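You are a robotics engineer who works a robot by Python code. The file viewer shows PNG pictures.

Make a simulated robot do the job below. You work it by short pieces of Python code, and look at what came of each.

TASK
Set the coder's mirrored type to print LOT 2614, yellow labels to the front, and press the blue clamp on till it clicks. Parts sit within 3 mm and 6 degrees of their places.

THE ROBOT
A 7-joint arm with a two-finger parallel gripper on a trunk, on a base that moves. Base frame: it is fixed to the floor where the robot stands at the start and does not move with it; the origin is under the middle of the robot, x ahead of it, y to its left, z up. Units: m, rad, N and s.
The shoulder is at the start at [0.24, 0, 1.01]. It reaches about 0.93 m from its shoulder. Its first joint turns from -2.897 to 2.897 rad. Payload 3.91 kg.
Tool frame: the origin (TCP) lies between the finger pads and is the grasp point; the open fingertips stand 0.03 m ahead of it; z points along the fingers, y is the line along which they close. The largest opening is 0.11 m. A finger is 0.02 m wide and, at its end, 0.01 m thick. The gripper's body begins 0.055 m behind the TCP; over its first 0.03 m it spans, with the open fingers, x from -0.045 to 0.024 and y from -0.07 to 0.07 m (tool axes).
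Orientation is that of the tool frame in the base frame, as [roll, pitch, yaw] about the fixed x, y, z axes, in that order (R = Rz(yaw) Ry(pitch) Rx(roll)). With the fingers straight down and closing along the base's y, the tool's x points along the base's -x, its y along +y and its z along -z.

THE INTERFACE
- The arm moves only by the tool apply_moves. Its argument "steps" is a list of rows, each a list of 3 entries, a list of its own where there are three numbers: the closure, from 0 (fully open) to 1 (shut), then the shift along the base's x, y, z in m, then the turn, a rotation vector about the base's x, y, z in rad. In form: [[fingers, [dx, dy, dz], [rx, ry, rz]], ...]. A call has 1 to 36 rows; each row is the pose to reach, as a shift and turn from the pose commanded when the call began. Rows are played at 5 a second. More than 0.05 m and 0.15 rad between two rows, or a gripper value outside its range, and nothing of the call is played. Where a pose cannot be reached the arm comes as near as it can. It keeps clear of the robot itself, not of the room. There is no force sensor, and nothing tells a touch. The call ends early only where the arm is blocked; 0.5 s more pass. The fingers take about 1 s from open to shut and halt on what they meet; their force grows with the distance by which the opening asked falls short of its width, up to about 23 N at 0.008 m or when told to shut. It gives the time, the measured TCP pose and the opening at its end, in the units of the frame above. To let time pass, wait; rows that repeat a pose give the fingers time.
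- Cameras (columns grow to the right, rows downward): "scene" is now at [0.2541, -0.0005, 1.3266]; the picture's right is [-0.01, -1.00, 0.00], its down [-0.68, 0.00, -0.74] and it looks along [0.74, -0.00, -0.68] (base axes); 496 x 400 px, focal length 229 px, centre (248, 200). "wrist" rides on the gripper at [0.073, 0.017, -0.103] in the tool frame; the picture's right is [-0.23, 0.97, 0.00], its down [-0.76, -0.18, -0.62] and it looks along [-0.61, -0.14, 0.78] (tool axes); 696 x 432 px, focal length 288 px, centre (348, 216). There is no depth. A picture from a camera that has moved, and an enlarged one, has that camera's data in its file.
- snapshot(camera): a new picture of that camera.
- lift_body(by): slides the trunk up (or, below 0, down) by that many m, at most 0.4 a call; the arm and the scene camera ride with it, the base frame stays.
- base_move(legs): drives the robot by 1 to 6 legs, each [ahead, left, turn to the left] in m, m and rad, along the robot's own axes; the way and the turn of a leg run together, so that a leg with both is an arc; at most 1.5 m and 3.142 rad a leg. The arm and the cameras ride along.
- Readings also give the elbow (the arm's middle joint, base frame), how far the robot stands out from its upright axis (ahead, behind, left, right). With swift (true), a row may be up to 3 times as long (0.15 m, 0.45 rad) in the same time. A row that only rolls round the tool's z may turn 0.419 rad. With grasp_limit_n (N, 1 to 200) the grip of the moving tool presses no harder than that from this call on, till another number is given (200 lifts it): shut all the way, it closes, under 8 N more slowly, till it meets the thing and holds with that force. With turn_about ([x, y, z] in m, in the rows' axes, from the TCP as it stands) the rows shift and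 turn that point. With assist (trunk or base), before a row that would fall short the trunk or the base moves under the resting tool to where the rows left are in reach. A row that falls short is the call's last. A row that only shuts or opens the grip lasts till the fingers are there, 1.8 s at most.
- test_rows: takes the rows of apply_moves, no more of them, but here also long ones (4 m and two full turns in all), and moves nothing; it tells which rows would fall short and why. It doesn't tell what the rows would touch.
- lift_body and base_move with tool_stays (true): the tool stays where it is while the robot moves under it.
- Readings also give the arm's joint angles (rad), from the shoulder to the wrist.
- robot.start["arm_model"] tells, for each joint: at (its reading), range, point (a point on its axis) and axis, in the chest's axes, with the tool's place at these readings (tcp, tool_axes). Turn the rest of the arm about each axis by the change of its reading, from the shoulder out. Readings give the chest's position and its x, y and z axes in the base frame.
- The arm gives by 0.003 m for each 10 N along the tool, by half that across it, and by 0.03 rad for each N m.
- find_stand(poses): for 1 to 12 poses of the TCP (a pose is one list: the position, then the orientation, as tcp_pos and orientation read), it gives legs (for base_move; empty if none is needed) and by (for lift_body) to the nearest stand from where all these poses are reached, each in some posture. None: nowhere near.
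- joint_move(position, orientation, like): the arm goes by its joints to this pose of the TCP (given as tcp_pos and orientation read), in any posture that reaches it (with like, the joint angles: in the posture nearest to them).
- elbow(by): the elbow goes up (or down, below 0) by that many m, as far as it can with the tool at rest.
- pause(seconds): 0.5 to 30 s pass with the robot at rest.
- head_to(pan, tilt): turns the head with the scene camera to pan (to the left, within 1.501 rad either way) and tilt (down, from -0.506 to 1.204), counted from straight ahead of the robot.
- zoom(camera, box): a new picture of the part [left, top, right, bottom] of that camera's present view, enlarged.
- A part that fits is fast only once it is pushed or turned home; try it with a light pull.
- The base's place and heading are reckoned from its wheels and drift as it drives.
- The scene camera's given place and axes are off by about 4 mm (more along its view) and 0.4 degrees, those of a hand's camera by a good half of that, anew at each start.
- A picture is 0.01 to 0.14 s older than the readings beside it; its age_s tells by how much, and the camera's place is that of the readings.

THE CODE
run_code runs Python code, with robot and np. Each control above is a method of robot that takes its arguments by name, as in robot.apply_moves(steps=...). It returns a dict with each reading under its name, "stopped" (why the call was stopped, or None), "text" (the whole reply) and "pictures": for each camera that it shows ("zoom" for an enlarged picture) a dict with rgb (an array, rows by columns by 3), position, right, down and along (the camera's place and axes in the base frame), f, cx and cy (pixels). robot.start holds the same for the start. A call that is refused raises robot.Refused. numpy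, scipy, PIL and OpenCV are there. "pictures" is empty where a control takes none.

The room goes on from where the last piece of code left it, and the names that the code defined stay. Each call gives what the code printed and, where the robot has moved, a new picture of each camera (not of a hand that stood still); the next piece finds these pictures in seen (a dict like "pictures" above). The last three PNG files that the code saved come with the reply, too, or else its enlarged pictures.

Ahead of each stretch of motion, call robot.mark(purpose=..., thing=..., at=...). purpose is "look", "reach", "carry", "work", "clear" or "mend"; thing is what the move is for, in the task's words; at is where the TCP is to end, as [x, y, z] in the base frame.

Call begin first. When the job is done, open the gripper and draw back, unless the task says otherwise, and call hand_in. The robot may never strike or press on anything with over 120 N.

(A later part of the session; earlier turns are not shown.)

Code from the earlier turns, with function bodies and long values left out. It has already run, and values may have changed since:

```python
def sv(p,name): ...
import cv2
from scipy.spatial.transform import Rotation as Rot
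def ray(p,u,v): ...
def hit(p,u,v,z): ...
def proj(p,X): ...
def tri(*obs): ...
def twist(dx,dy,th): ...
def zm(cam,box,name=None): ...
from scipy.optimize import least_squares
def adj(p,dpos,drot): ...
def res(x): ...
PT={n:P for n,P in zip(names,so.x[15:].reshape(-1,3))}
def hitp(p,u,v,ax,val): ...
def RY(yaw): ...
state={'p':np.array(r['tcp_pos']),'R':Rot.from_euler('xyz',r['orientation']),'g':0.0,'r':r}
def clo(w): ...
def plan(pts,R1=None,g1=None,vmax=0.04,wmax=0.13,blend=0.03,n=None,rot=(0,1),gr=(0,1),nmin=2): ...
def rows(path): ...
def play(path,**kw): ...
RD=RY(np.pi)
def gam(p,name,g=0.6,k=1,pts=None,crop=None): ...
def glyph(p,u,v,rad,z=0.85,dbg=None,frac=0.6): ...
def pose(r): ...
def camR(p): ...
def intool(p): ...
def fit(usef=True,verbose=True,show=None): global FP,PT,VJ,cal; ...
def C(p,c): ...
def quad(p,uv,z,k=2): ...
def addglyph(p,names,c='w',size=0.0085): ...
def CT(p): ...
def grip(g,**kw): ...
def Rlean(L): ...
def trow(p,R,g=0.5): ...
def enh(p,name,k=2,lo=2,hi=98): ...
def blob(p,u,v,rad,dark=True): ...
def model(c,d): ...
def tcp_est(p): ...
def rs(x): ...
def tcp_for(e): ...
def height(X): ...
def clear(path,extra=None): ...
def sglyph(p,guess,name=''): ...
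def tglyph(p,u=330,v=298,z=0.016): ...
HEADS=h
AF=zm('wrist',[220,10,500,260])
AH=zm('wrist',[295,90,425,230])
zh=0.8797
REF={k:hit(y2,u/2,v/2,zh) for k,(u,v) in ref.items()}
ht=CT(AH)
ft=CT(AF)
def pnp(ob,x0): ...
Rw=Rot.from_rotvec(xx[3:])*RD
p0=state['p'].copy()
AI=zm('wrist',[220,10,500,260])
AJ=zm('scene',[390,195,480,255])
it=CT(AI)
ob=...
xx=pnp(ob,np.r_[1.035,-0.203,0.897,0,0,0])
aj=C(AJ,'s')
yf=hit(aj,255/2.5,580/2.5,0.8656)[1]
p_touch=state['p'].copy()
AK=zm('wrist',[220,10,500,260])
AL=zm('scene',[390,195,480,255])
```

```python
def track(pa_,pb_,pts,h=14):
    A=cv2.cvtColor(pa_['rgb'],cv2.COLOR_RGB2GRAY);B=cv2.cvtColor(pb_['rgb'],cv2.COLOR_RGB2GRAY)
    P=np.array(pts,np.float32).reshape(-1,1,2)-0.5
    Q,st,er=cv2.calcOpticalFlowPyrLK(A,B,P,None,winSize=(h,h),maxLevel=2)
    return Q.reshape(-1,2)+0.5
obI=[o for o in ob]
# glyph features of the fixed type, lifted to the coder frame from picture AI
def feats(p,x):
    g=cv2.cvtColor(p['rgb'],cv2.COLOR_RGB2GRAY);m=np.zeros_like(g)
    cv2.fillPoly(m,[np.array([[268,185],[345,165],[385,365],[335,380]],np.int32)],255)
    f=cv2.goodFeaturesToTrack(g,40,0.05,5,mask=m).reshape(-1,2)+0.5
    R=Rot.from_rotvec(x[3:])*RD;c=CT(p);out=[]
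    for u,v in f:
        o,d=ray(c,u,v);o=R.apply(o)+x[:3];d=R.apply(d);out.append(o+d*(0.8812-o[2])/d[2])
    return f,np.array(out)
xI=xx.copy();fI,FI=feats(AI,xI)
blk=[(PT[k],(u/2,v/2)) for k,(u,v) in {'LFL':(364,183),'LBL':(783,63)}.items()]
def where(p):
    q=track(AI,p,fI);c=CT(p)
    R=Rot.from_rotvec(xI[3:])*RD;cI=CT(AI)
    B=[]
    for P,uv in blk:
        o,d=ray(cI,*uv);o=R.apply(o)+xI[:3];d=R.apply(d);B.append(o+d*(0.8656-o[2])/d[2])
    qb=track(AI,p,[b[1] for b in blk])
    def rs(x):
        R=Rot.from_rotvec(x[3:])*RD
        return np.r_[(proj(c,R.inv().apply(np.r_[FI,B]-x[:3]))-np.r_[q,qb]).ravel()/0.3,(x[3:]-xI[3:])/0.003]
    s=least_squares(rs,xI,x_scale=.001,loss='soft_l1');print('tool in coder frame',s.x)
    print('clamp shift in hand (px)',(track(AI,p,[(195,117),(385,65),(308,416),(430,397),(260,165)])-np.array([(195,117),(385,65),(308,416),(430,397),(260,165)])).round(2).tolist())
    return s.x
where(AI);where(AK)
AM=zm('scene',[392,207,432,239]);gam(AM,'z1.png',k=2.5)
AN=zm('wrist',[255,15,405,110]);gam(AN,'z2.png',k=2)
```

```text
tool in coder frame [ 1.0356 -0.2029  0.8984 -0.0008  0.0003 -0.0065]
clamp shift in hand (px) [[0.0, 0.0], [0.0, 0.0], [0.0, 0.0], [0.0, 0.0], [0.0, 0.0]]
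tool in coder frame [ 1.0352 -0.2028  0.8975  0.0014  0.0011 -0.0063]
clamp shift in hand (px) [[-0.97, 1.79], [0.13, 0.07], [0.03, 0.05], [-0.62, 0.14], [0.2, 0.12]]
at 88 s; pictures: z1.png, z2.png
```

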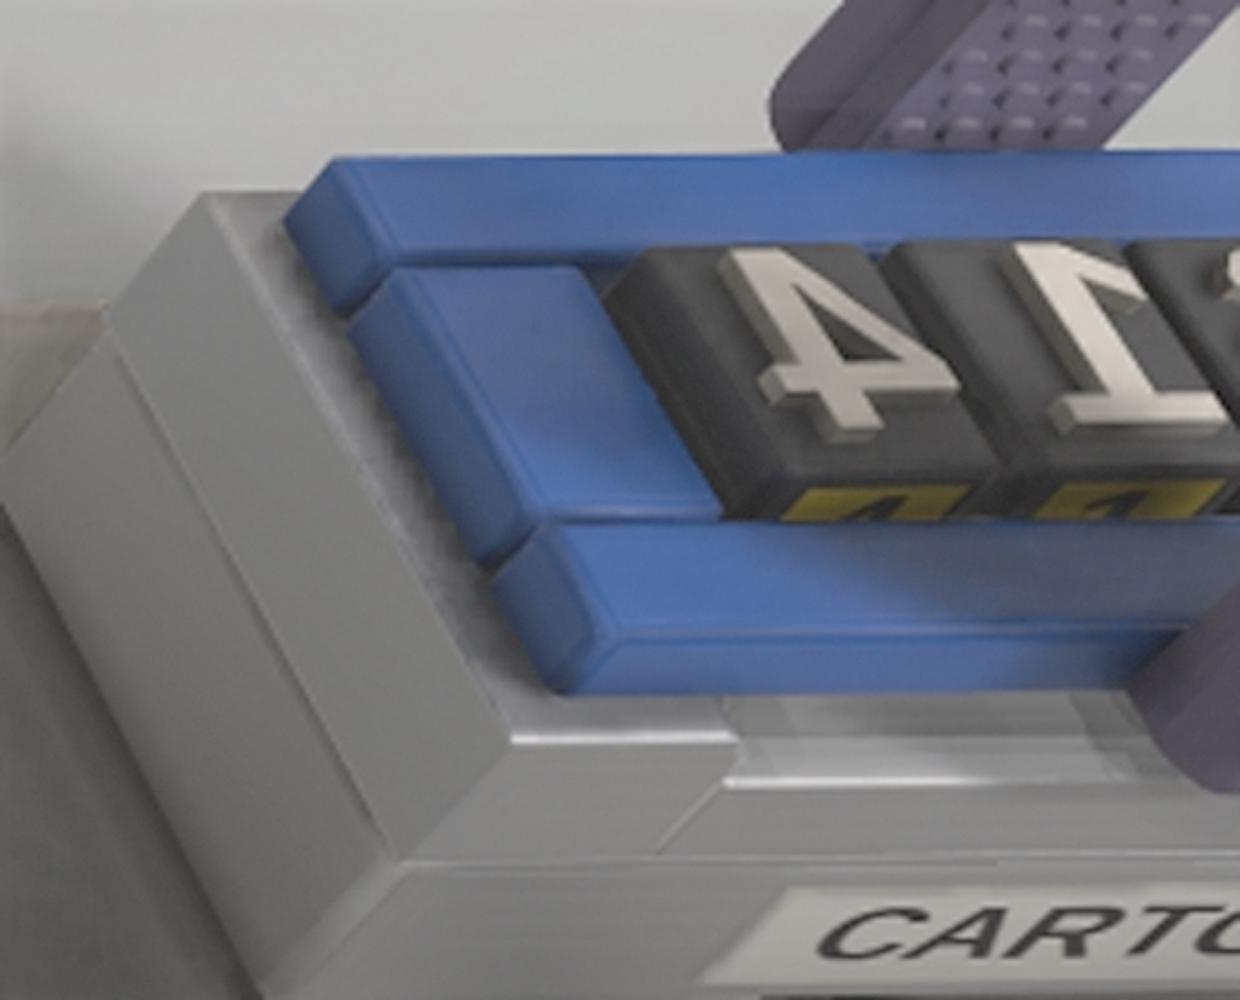

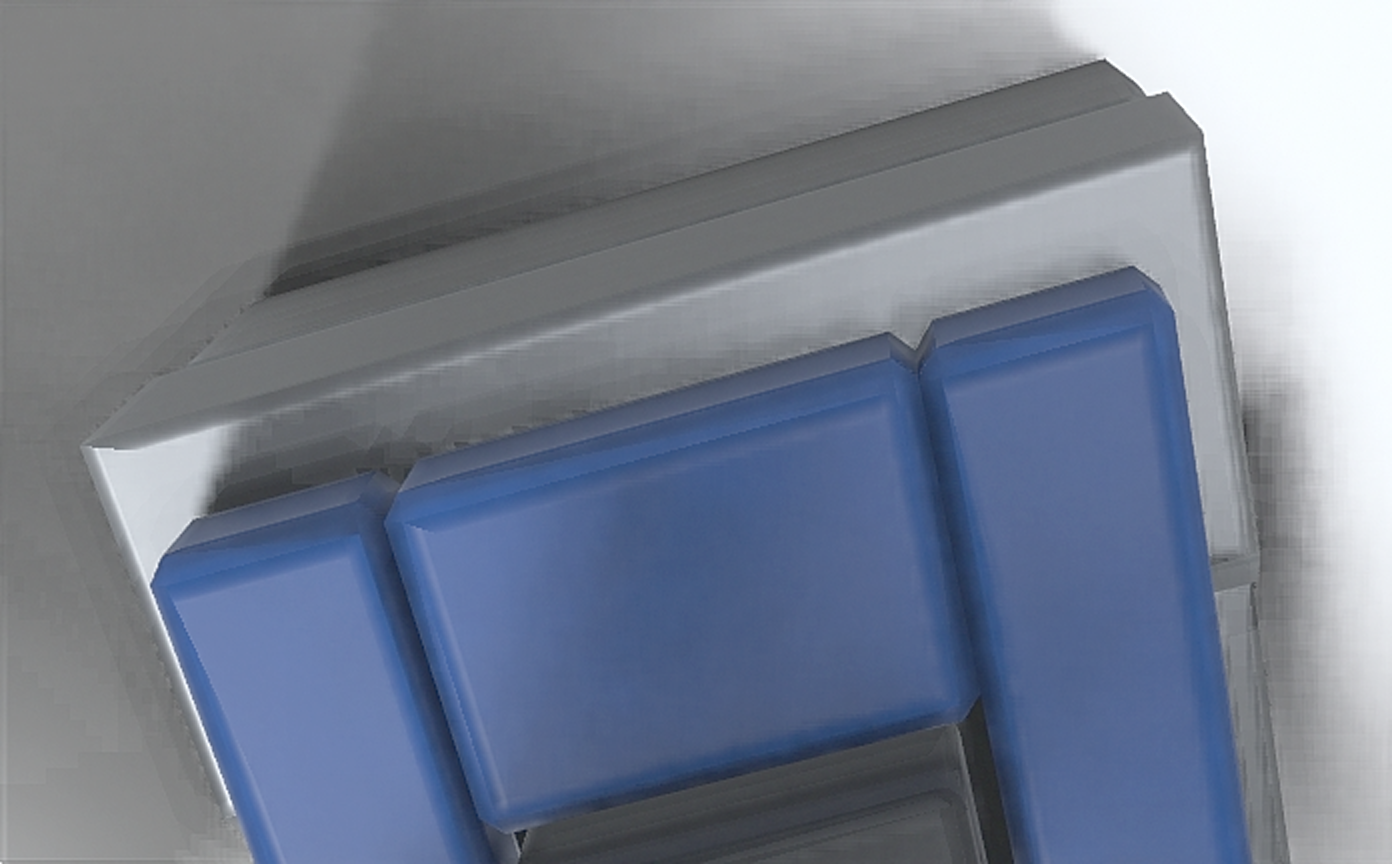

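```python
r=play(plan([[p_touch[0],p_touch[1],0.8997]],n=4))
AO=zm('wrist',[220,10,500,260]);where(AO)
AP=zm('scene',[392,207,432,239]);gam(AP,'z1.png',k=2.5)
```

```text
t 89.4 tcp [1.0317, -0.2027, 0.8974] err mm [-0.8463 -0.1    -2.3   ] rot err [ 0.0026 -0.     -0.0056] open 0.045 stopped None n 4
joint angles: [1.723, 1.698, -1.447, 1.628, -1.436, 1.684, -1.662] | elbow: [0.9643, -0.5536, 1.0552] | joints allow a turn about the tool's z of: [4.363, -1.222] | chest position: [0.6041, -0.6298, 1.008]
tool in coder frame [ 1.0352 -0.2028  0.8975  0.0006  0.0016 -0.0062]
clamp shift in hand (px) [[-0.91, 1.65], [0.09, 0.03], [0.01, 0.03], [-0.63, 0.1], [0.23, 0.13]]
at 89 s; pictures: scene, wrist, z1.png
```

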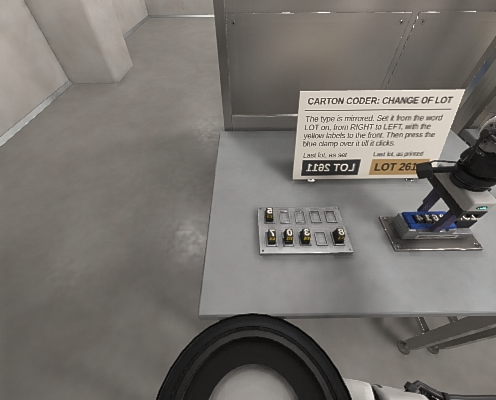

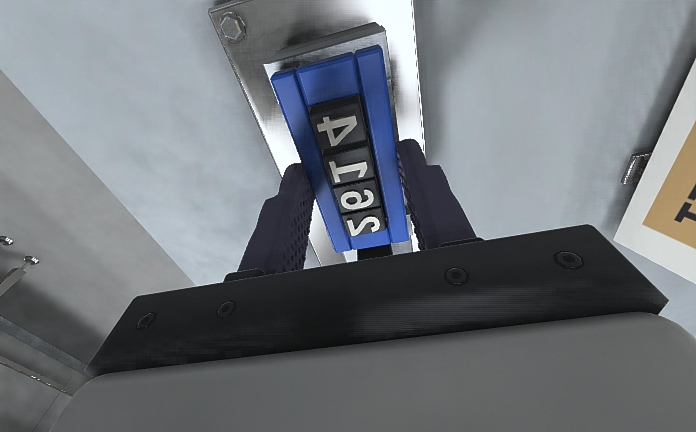

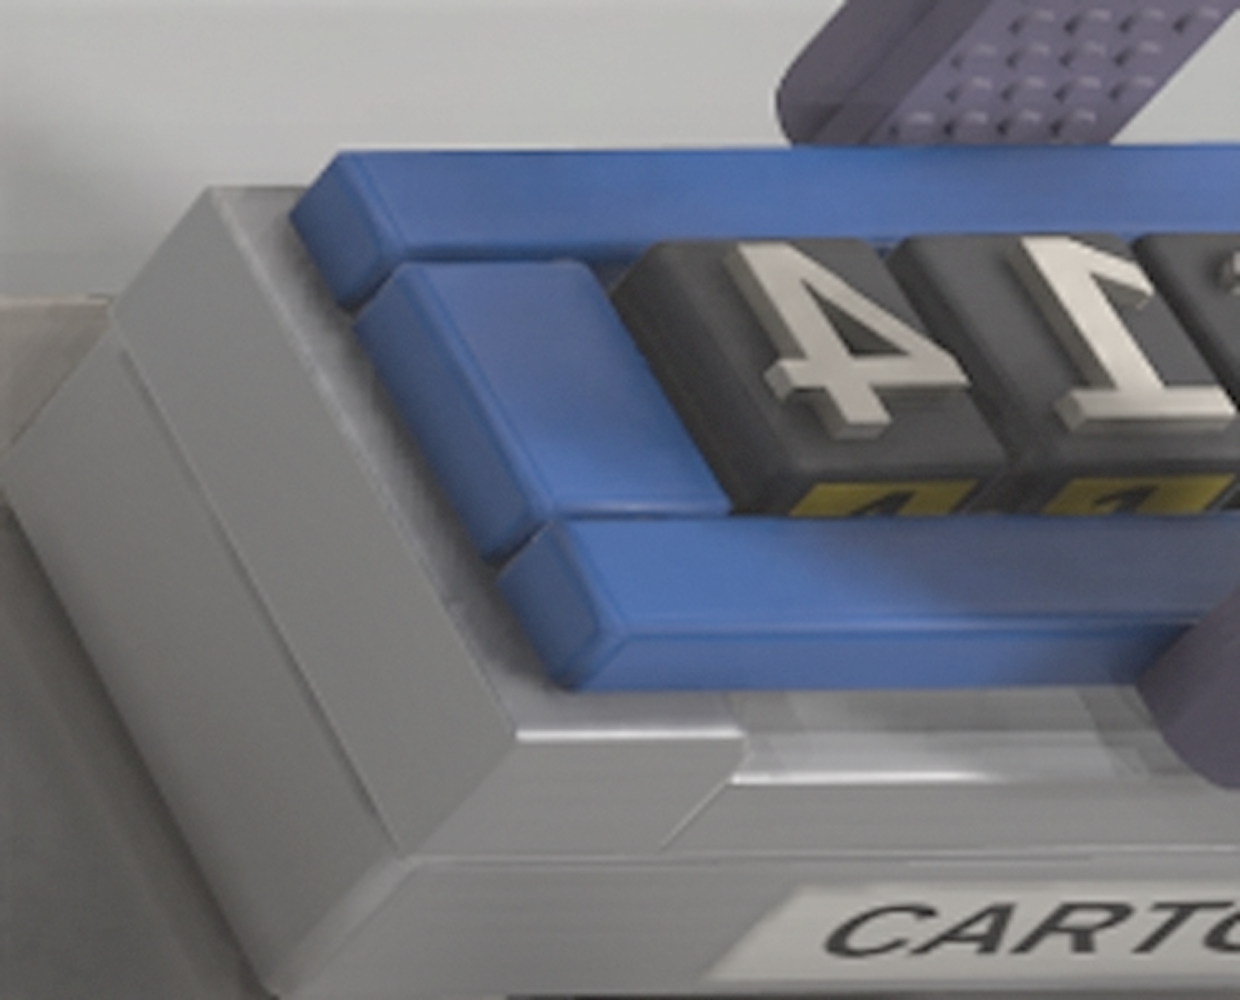

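```python
robot.mark(purpose='clear',thing='the blue clamp',at=[1.0,-0.23,1.02])
r=grip(clo(0.064))
AQ=zm('wrist',[220,10,500,260]);where(AQ);gam(AQ,'z2.png',k=2)
AR=zm('scene',[392,207,432,239]);gam(AR,'z1.png',k=2.5)
```

```text
t 90.2 tcp [1.0312, -0.2025, 0.8991] err mm [-1.3463  0.1    -0.6   ] rot err [ 0.0046 -0.002  -0.0016] open 0.0641 stopped None n 1
joint angles: [1.721, 1.7, -1.445, 1.628, -1.435, 1.686, -1.663] | elbow: [0.9636, -0.5564, 1.0592] | joints allow a turn about the tool's z of: [4.363, -1.222] | chest position: [0.604, -0.6299, 1.0082]
tool in coder frame [ 1.0353 -0.2027  0.8993  0.0002  0.0006 -0.0044]
clamp shift in hand (px) [[0.41, 0.22], [0.29, -0.09], [0.15, -1.33], [-2.39, -23.41], [-1.69, -16.81]]
at 90 s; pictures: scene, wrist, z2.png, z1.png
```

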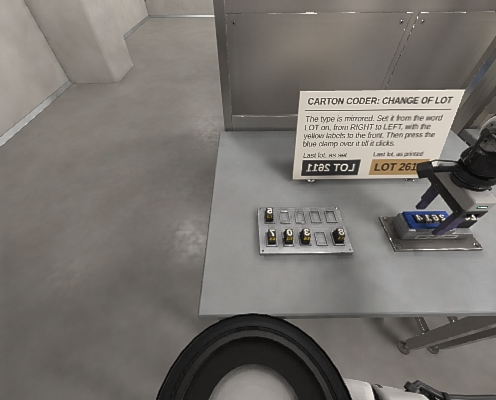

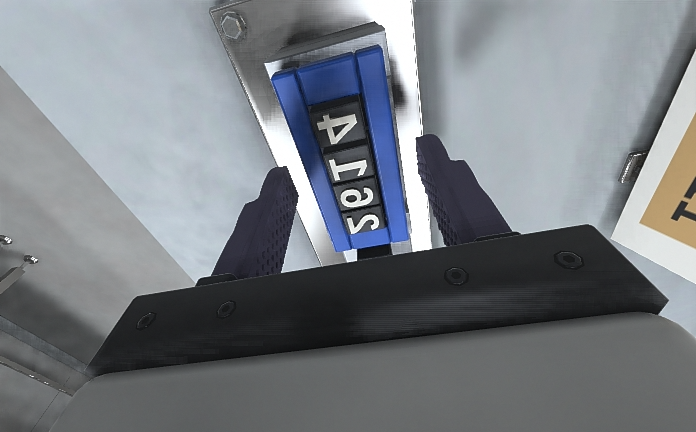

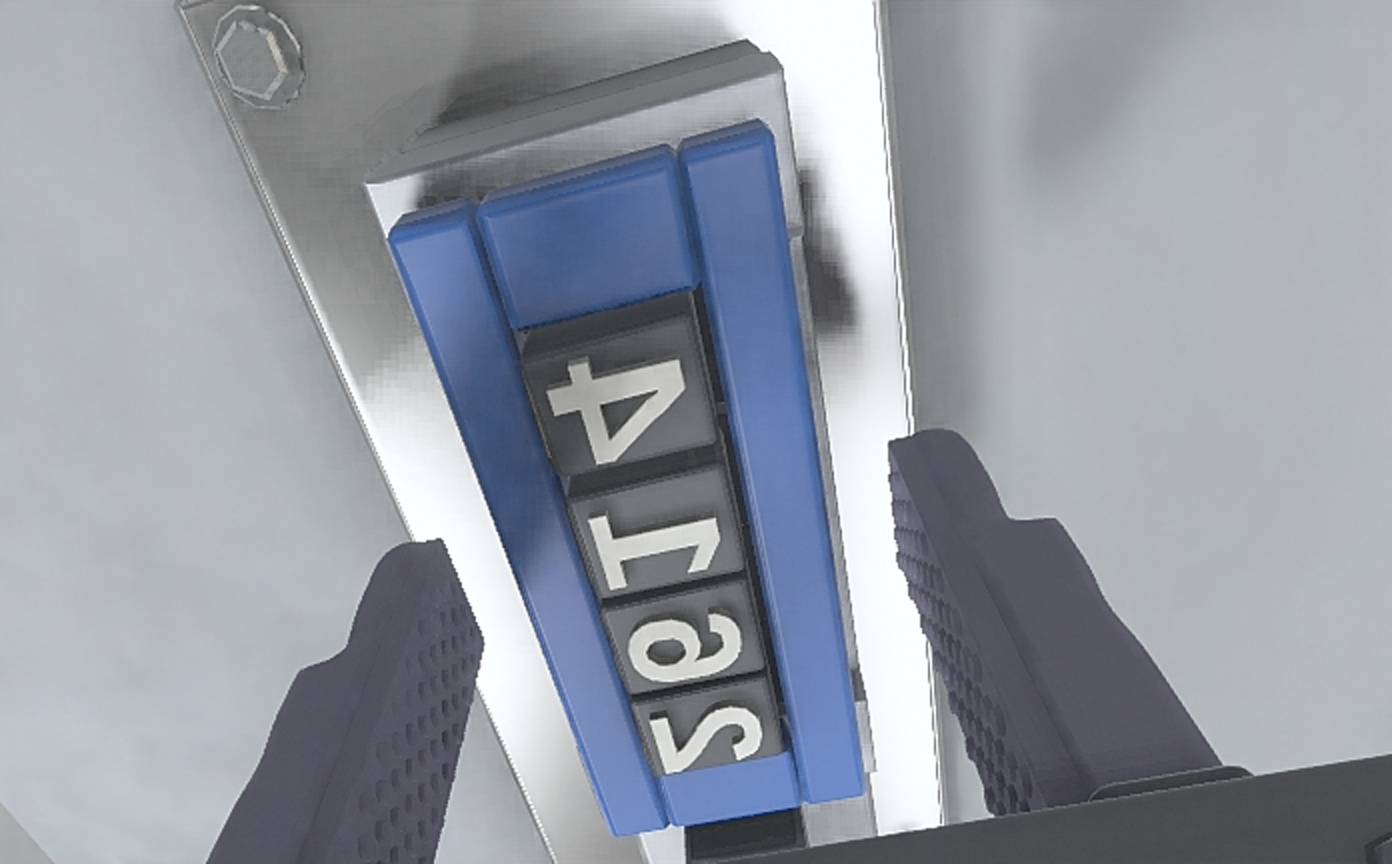

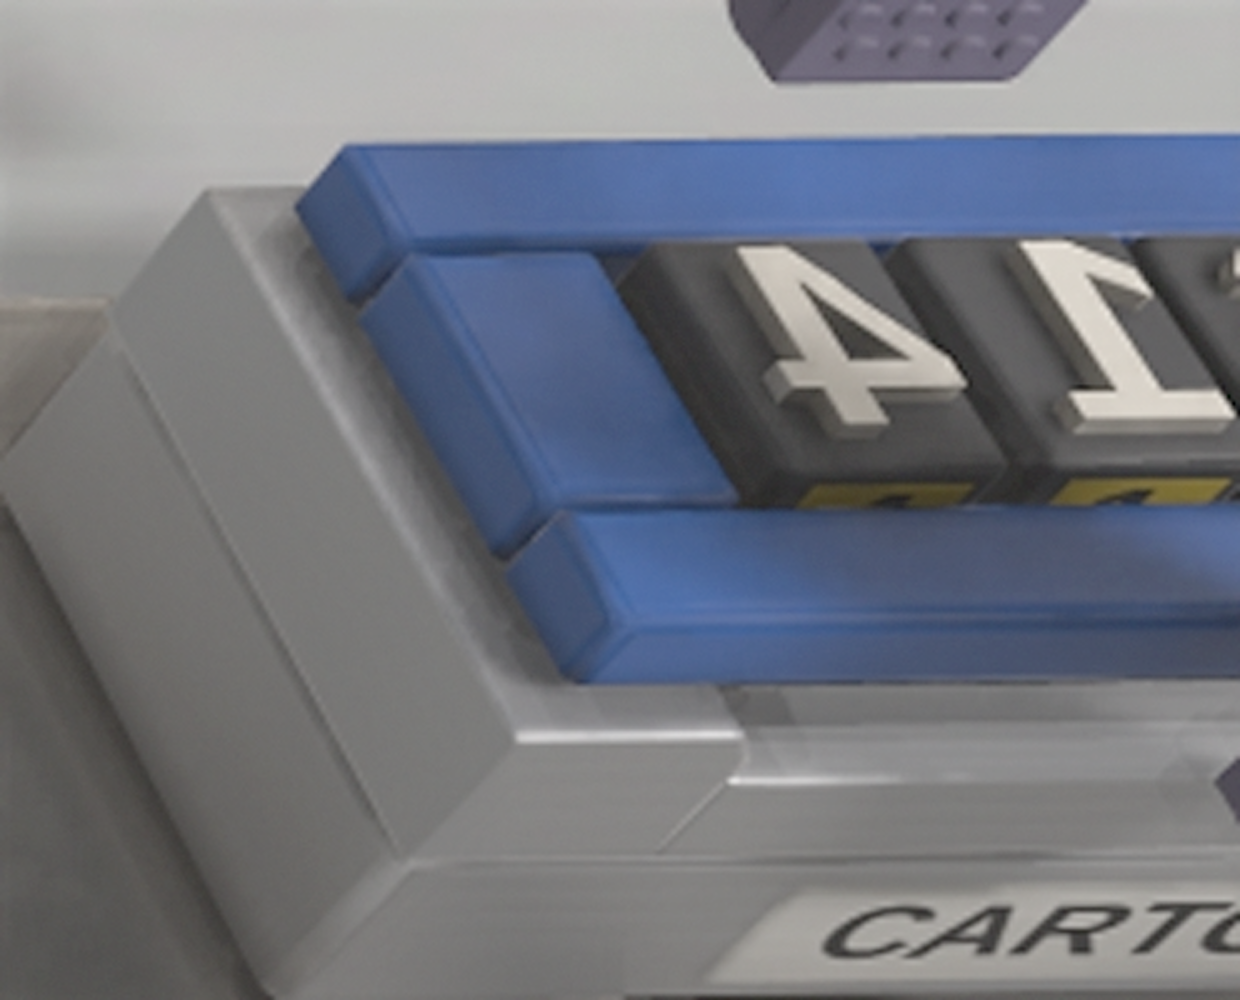

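```python
px,py=float(p_touch[0]),float(p_touch[1])
robot.mark(purpose='work',thing='the blue clamp',at=[px,py,0.896])
R_=state['R']
r=play([(clo(0.056),np.array([px,py,0.898]),R_),(clo(0.05),np.array([px,py,0.897]),R_),(1.0,np.array([px,py,0.897]),R_)])
AS=zm('wrist',[220,10,500,260]);where(AS)
if 0.042<r['opening']<0.047:
    r=play(plan([[px,py,0.915]],n=4))
AT=zm('wrist',[220,10,500,260]);gam(AT,'z1.png',k=2)
AU=zm('scene',[390,190,480,255]);gam(AU,'z2.png',k=2.5)
```

```text
t 91.6 tcp [1.0319, -0.2027, 0.898] err mm [-0.6463 -0.1     1.    ] rot err [ 0.0046 -0.002  -0.0036] open 0.045 stopped None n 3
joint angles: [1.723, 1.696, -1.447, 1.63, -1.438, 1.682, -1.663] | elbow: [0.9648, -0.5544, 1.0573] | joints allow a turn about the tool's z of: [4.363, -1.222] | chest position: [0.604, -0.6299, 1.0082]
tool in coder frame [ 1.0353 -0.2028  0.8972  0.0015  0.     -0.0042]
clamp shift in hand (px) [[-1.45, 1.68], [0.71, 1.04], [-0.04, 3.3], [-0.54, 3.74], [-0.51, 1.83]]
t 92.7 tcp [1.0322, -0.2019, 0.9167] err mm [-0.3463  0.7     1.7   ] rot err [ 0.0046 -0.002  -0.0016] open 0.045 stopped None n 4
joint angles: [1.717, 1.719, -1.426, 1.613, -1.415, 1.705, -1.67] | elbow: [0.96, -0.552, 1.066] | joints allow a turn about the tool's z of: [3.84, -1.222] | chest position: [0.604, -0.6299, 1.0082]
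at 93 s; pictures: scene, wrist, z1.png, z2.png
```

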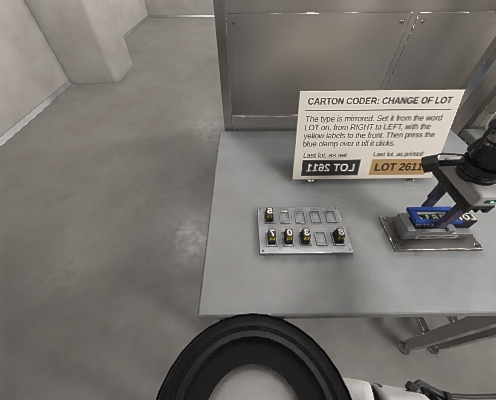

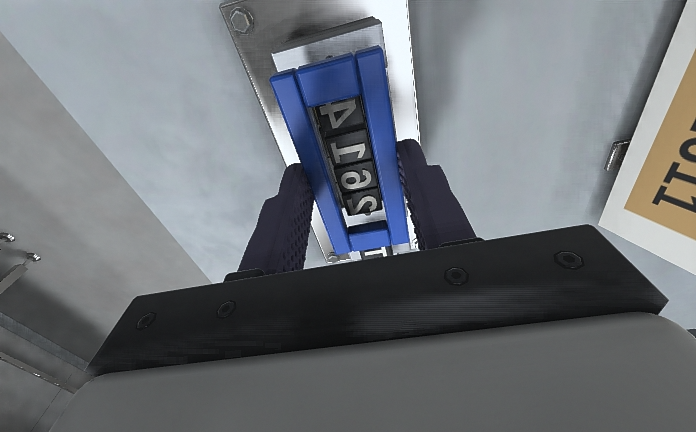

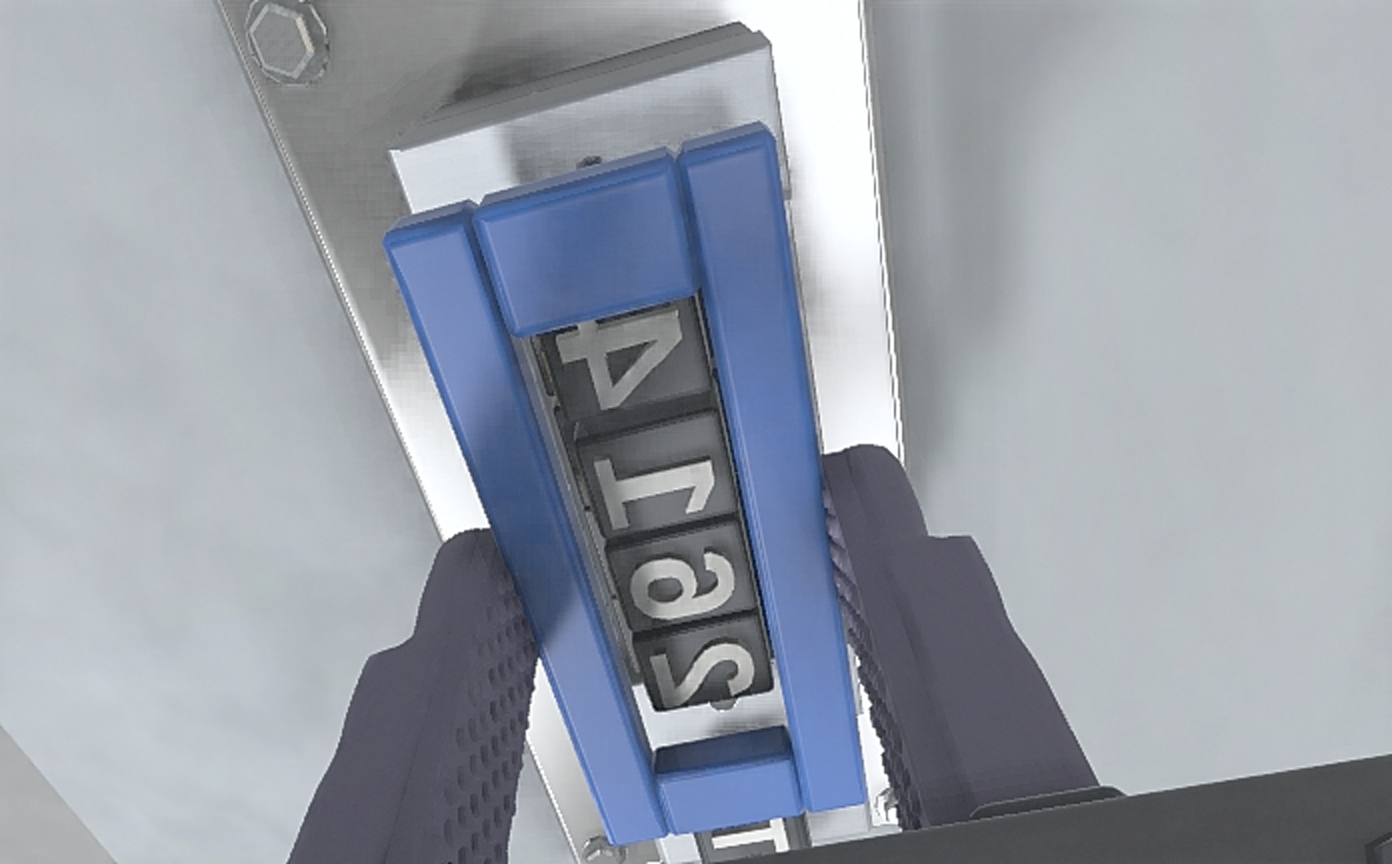

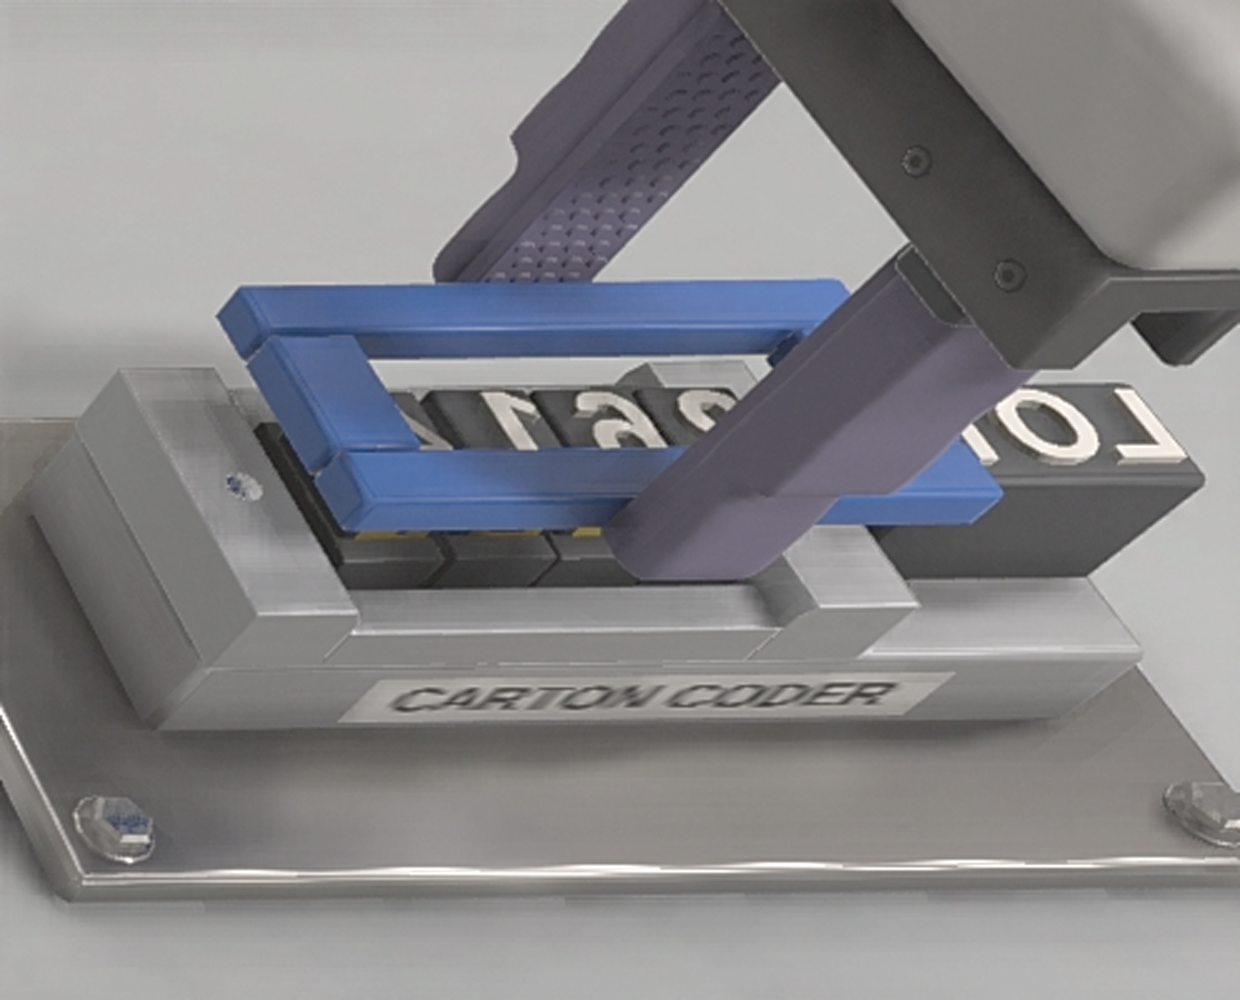

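```python
tt=CT(AT)
ob=[(tt,PT[k],(u/2,v/2)) for k,(u,v) in {'LFL':(389,152),'LBL':(771,44),'LBR':(793,197)}.items()]
hp={'1lf':(576,441),'1lb':(716,410),'6lf':(606,548),'6lb':(738,518),'2lf':(633,637),'2lb':(757,611),'2rf':(655,713),'2rb':(774,690)}
ob+=[(tt,REF[k],(u/2,v/2)) for k,(u,v) in hp.items()]
xx=pnp(ob,np.r_[1.035,-0.203,0.915,0,0,0])
Rw=Rot.from_rotvec(xx[3:])*RD
print('heads centre in tool',Rw.inv().apply(HEADS-xx[:3]),'pocket centre',Rw.inv().apply(np.array([1.0354,-0.2027,0.866])-xx[:3]))
print([ (k,hit(tt,u/2,v/2,xx[2]-zh)[:2]) for k,(u,v) in hp.items()])
quad(tt,[(382,238),(773,129),(866,804),(610,847)],0.021)
```

```text
tool in coder frame [ 1.0361 -0.2029  0.9153  0.0002 -0.     -0.0025] 2.0439101109902444
heads centre in tool [ 0.001  -0.0003  0.0356] pocket centre [0.0007 0.0002 0.0493]
[('1lf', array([ 0.0172, -0.0104])), ('1lb', array([0.0171, 0.0103])), ('6lf', array([-0.0008, -0.0107])), ('6lb', array([-0.0004,  0.0103])), ('2lf', array([-0.0181, -0.0107])), ('2lb', array([-0.0178,  0.0103])), ('2rf', array([-0.0348, -0.0108])), ('2rb', array([-0.0346,  0.0105]))]
centre [ 0.0004 -0.0001  0.021 ] sides mm [45.3, 103.4, 45.3, 103.0] angles [-0.6, 0.2, -0.1, 0.2]
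at 93 s; pictures: none, as the robot has not moved
```

```python
px-=0.0003
zs=[0.9125,0.907,0.9015,0.897,0.893,0.889,0.886,0.884,0.884,0.884]
r=play([(1.0,np.array([px,py,z_]),R_) for z_ in zs])
AV=zm('wrist',[220,10,500,260]);where(AV);gam(AV,'z2.png',k=2)
AW=zm('scene',[392,207,432,239]);gam(AW,'z1.png',k=2.5)
```

```text
t 94.8 tcp [1.0322, -0.2029, 0.8961] err mm [-0.0463 -0.3    12.1   ] rot err [ 0.0056 -0.006  -0.0036] open 0.045 stopped None n 10
joint angles: [1.721, 1.693, -1.452, 1.63, -1.443, 1.677, -1.662] | elbow: [0.9655, -0.5586, 1.0562] | joints allow a turn about the tool's z of: [4.712, -1.222] | chest position: [0.6014, -0.6312, 1.0074]
tool in coder frame [ 1.0351 -0.2029  0.8958  0.0039 -0.0035 -0.0046]
clamp shift in hand (px) [[-2.51, 3.71], [0.85, 1.43], [0.2, 2.95], [-0.17, 3.0], [-0.43, 2.53]]
at 95 s; pictures: scene, wrist, z2.png, z1.png
```

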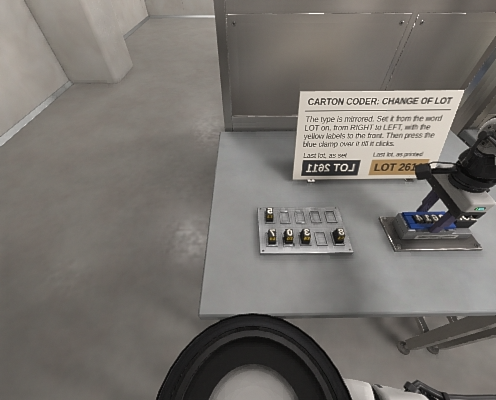

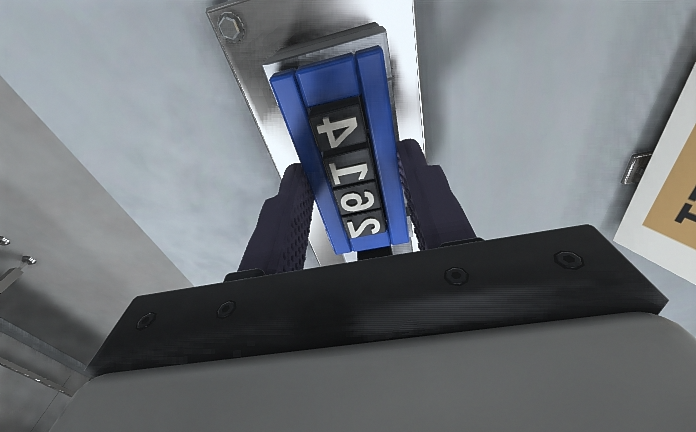

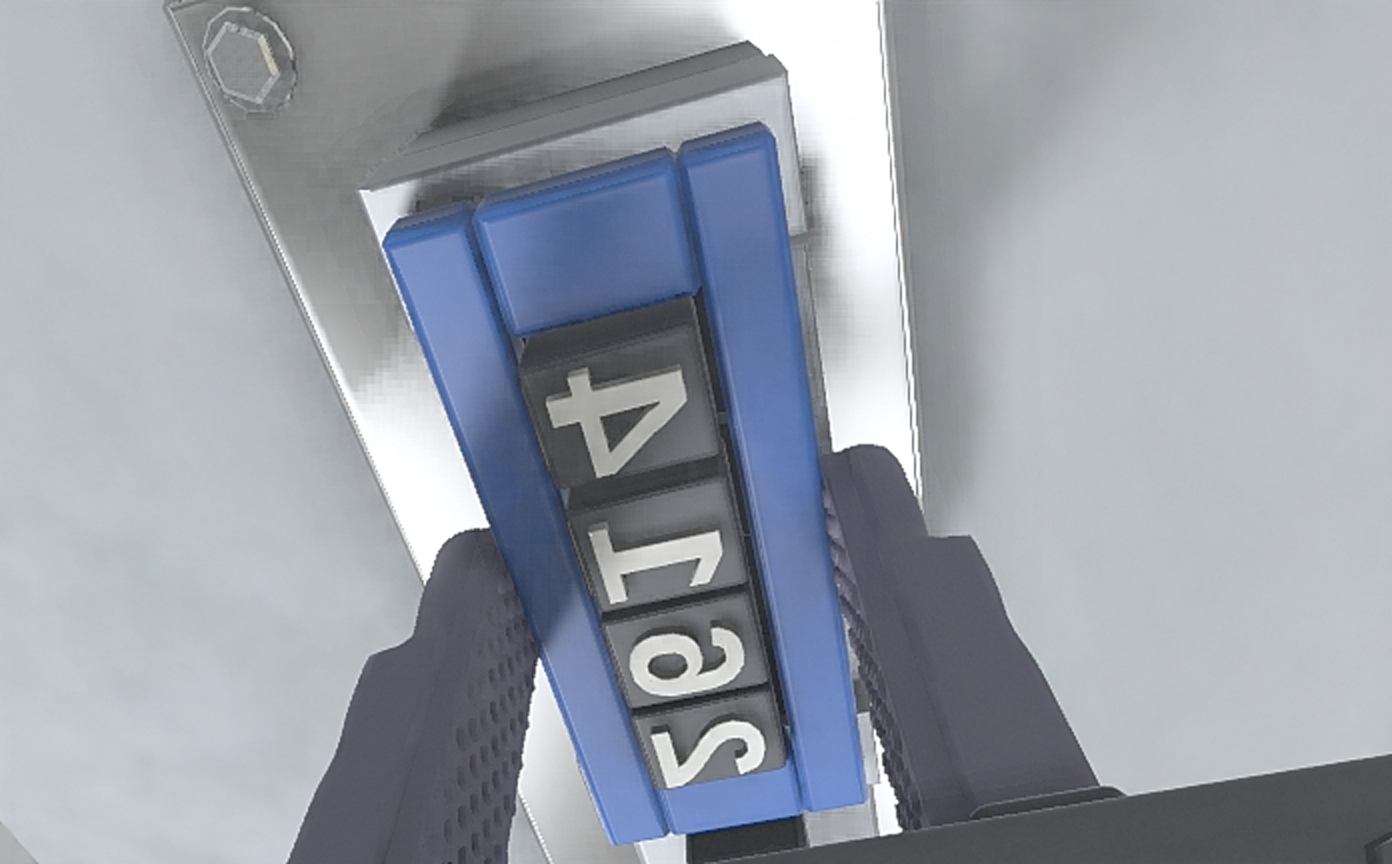

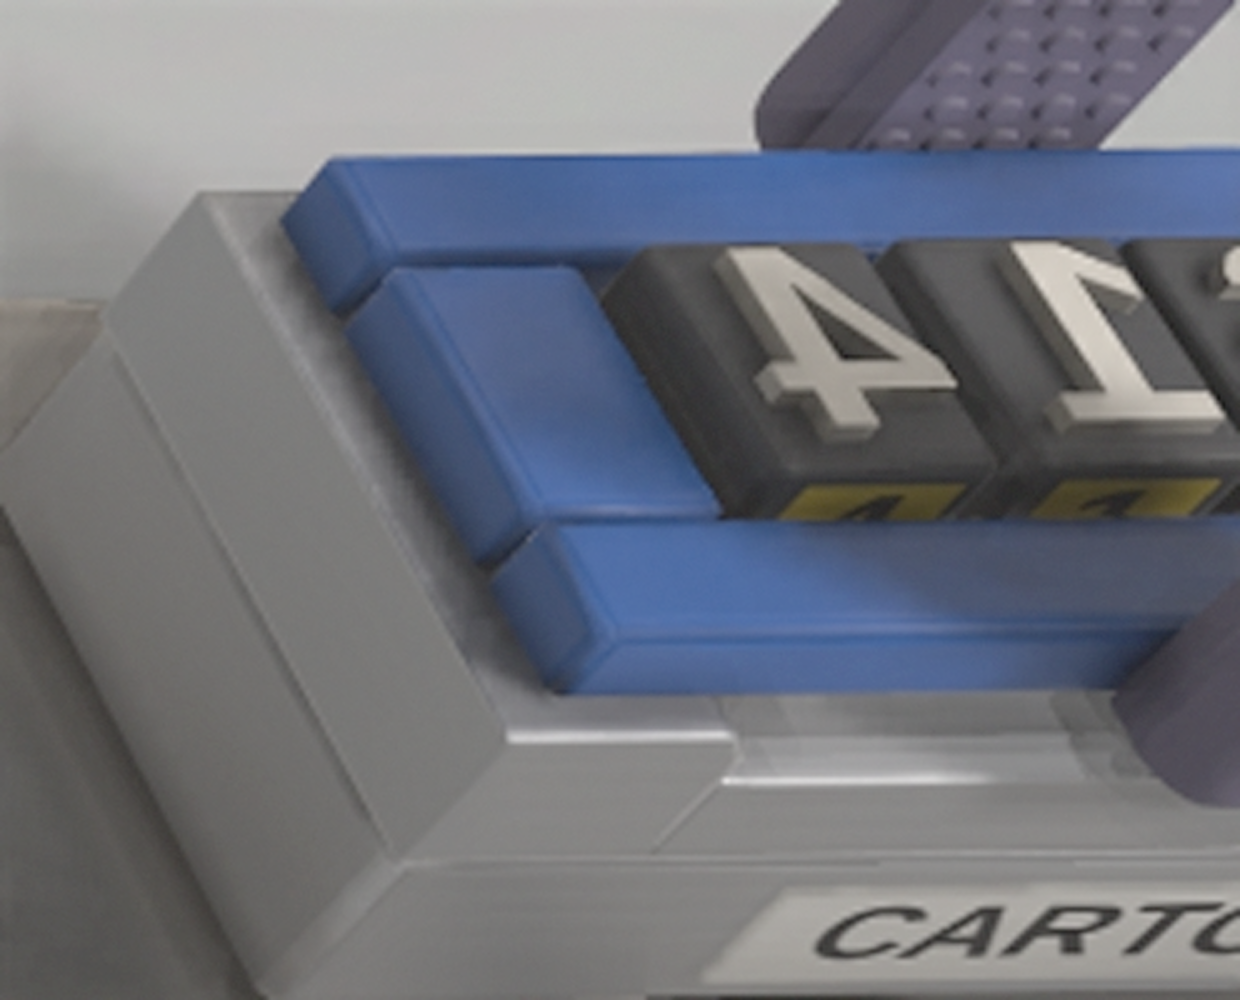

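```python
zs=[0.887,0.892,0.896,0.8975,0.8975,0.8975,0.8975]
r=play([(1.0,np.array([px,py,z_]),R_) for z_ in zs])
AX=zm('wrist',[220,10,500,260]);where(AX)
AY=zm('scene',[392,207,432,239]);gam(AY,'z1.png',k=2.5)
```

```text
t 96.3 tcp [1.0323, -0.2028, 0.8961] err mm [ 0.0537 -0.2    -1.4   ] rot err [ 0.0056 -0.004  -0.0036] open 0.045 stopped None n 7
joint angles: [1.724, 1.696, -1.45, 1.635, -1.44, 1.677, -1.662] | elbow: [0.9634, -0.5562, 1.0563] | joints allow a turn about the tool's z of: [4.363, -1.222] | chest position: [0.6035, -0.63, 1.0068]
tool in coder frame [ 1.0351 -0.2028  0.8958  0.0023 -0.0024 -0.0048]
clamp shift in hand (px) [[-2.43, 3.35], [0.88, 1.28], [0.13, 3.08], [-0.43, 3.34], [-0.49, 2.37]]
at 96 s; pictures: scene, wrist, z1.png
```

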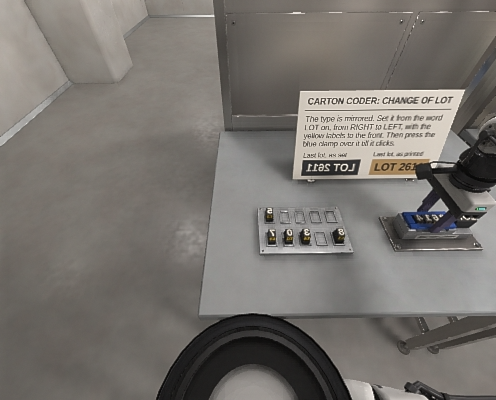

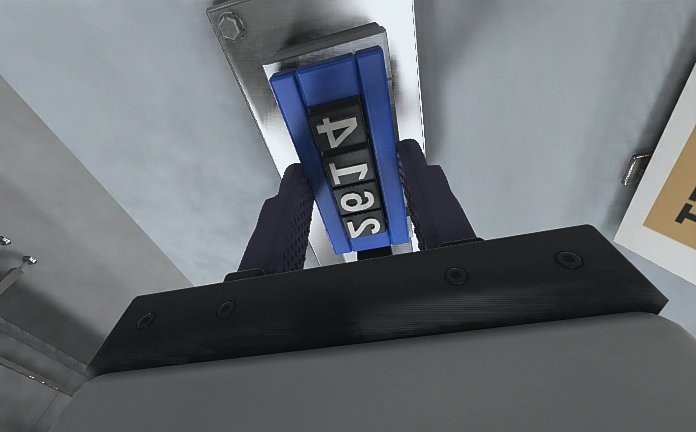

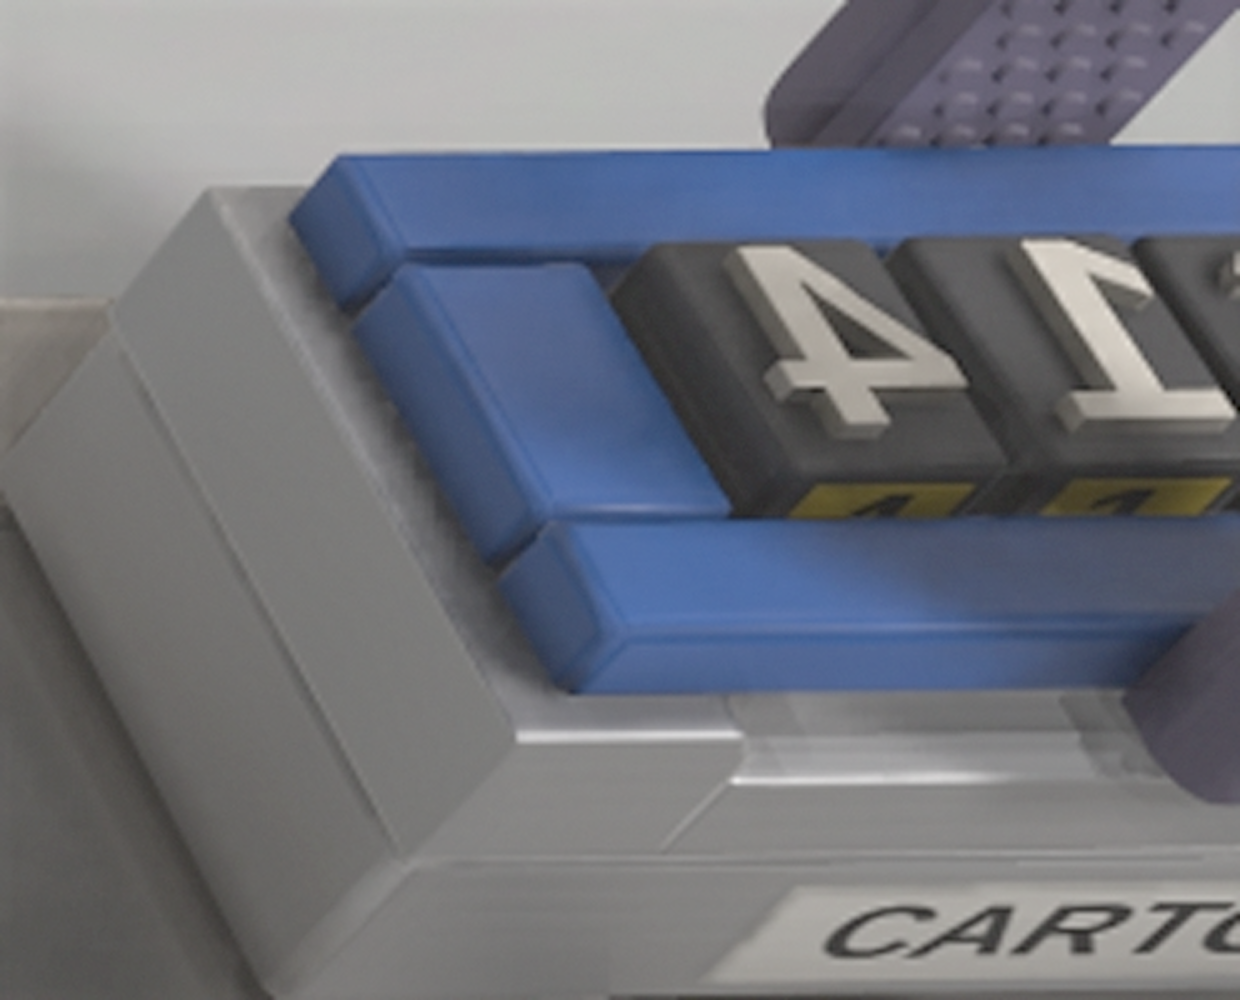

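```python
robot.mark(purpose='clear',thing='the blue clamp',at=[1.0,-0.24,1.02])
r=play([(1.0,np.array([px,py,0.8953]),R_),(1.0,np.array([px,py,0.8953]),R_),(clo(0.064),np.array([px,py,0.8953]),R_)])
AZ=zm('wrist',[220,10,500,260]);where(AZ);gam(AZ,'z2.png',k=2)
BA=zm('scene',[392,207,432,239]);gam(BA,'z1.png',k=2.5)
```

```text
t 97.4 tcp [1.0314, -0.2033, 0.895] err mm [-0.8463 -0.7    -0.3   ] rot err [ 0.0056 -0.006  -0.0036] open 0.0642 stopped None n 3
joint angles: [1.724, 1.695, -1.452, 1.635, -1.442, 1.676, -1.662] | elbow: [0.9659, -0.5571, 1.0553] | joints allow a turn about the tool's z of: [4.538, -1.222] | chest position: [0.6034, -0.6301, 1.0068]
tool in coder frame [ 1.0352 -0.2028  0.8949  0.0011 -0.0014 -0.005 ]
clamp shift in hand (px) [[-3.42, 3.76], [1.26, 1.37], [0.16, 5.21], [-0.41, -13.33], [-7.23, -25.15]]
at 97 s; pictures: scene, wrist, z2.png, z1.png
```

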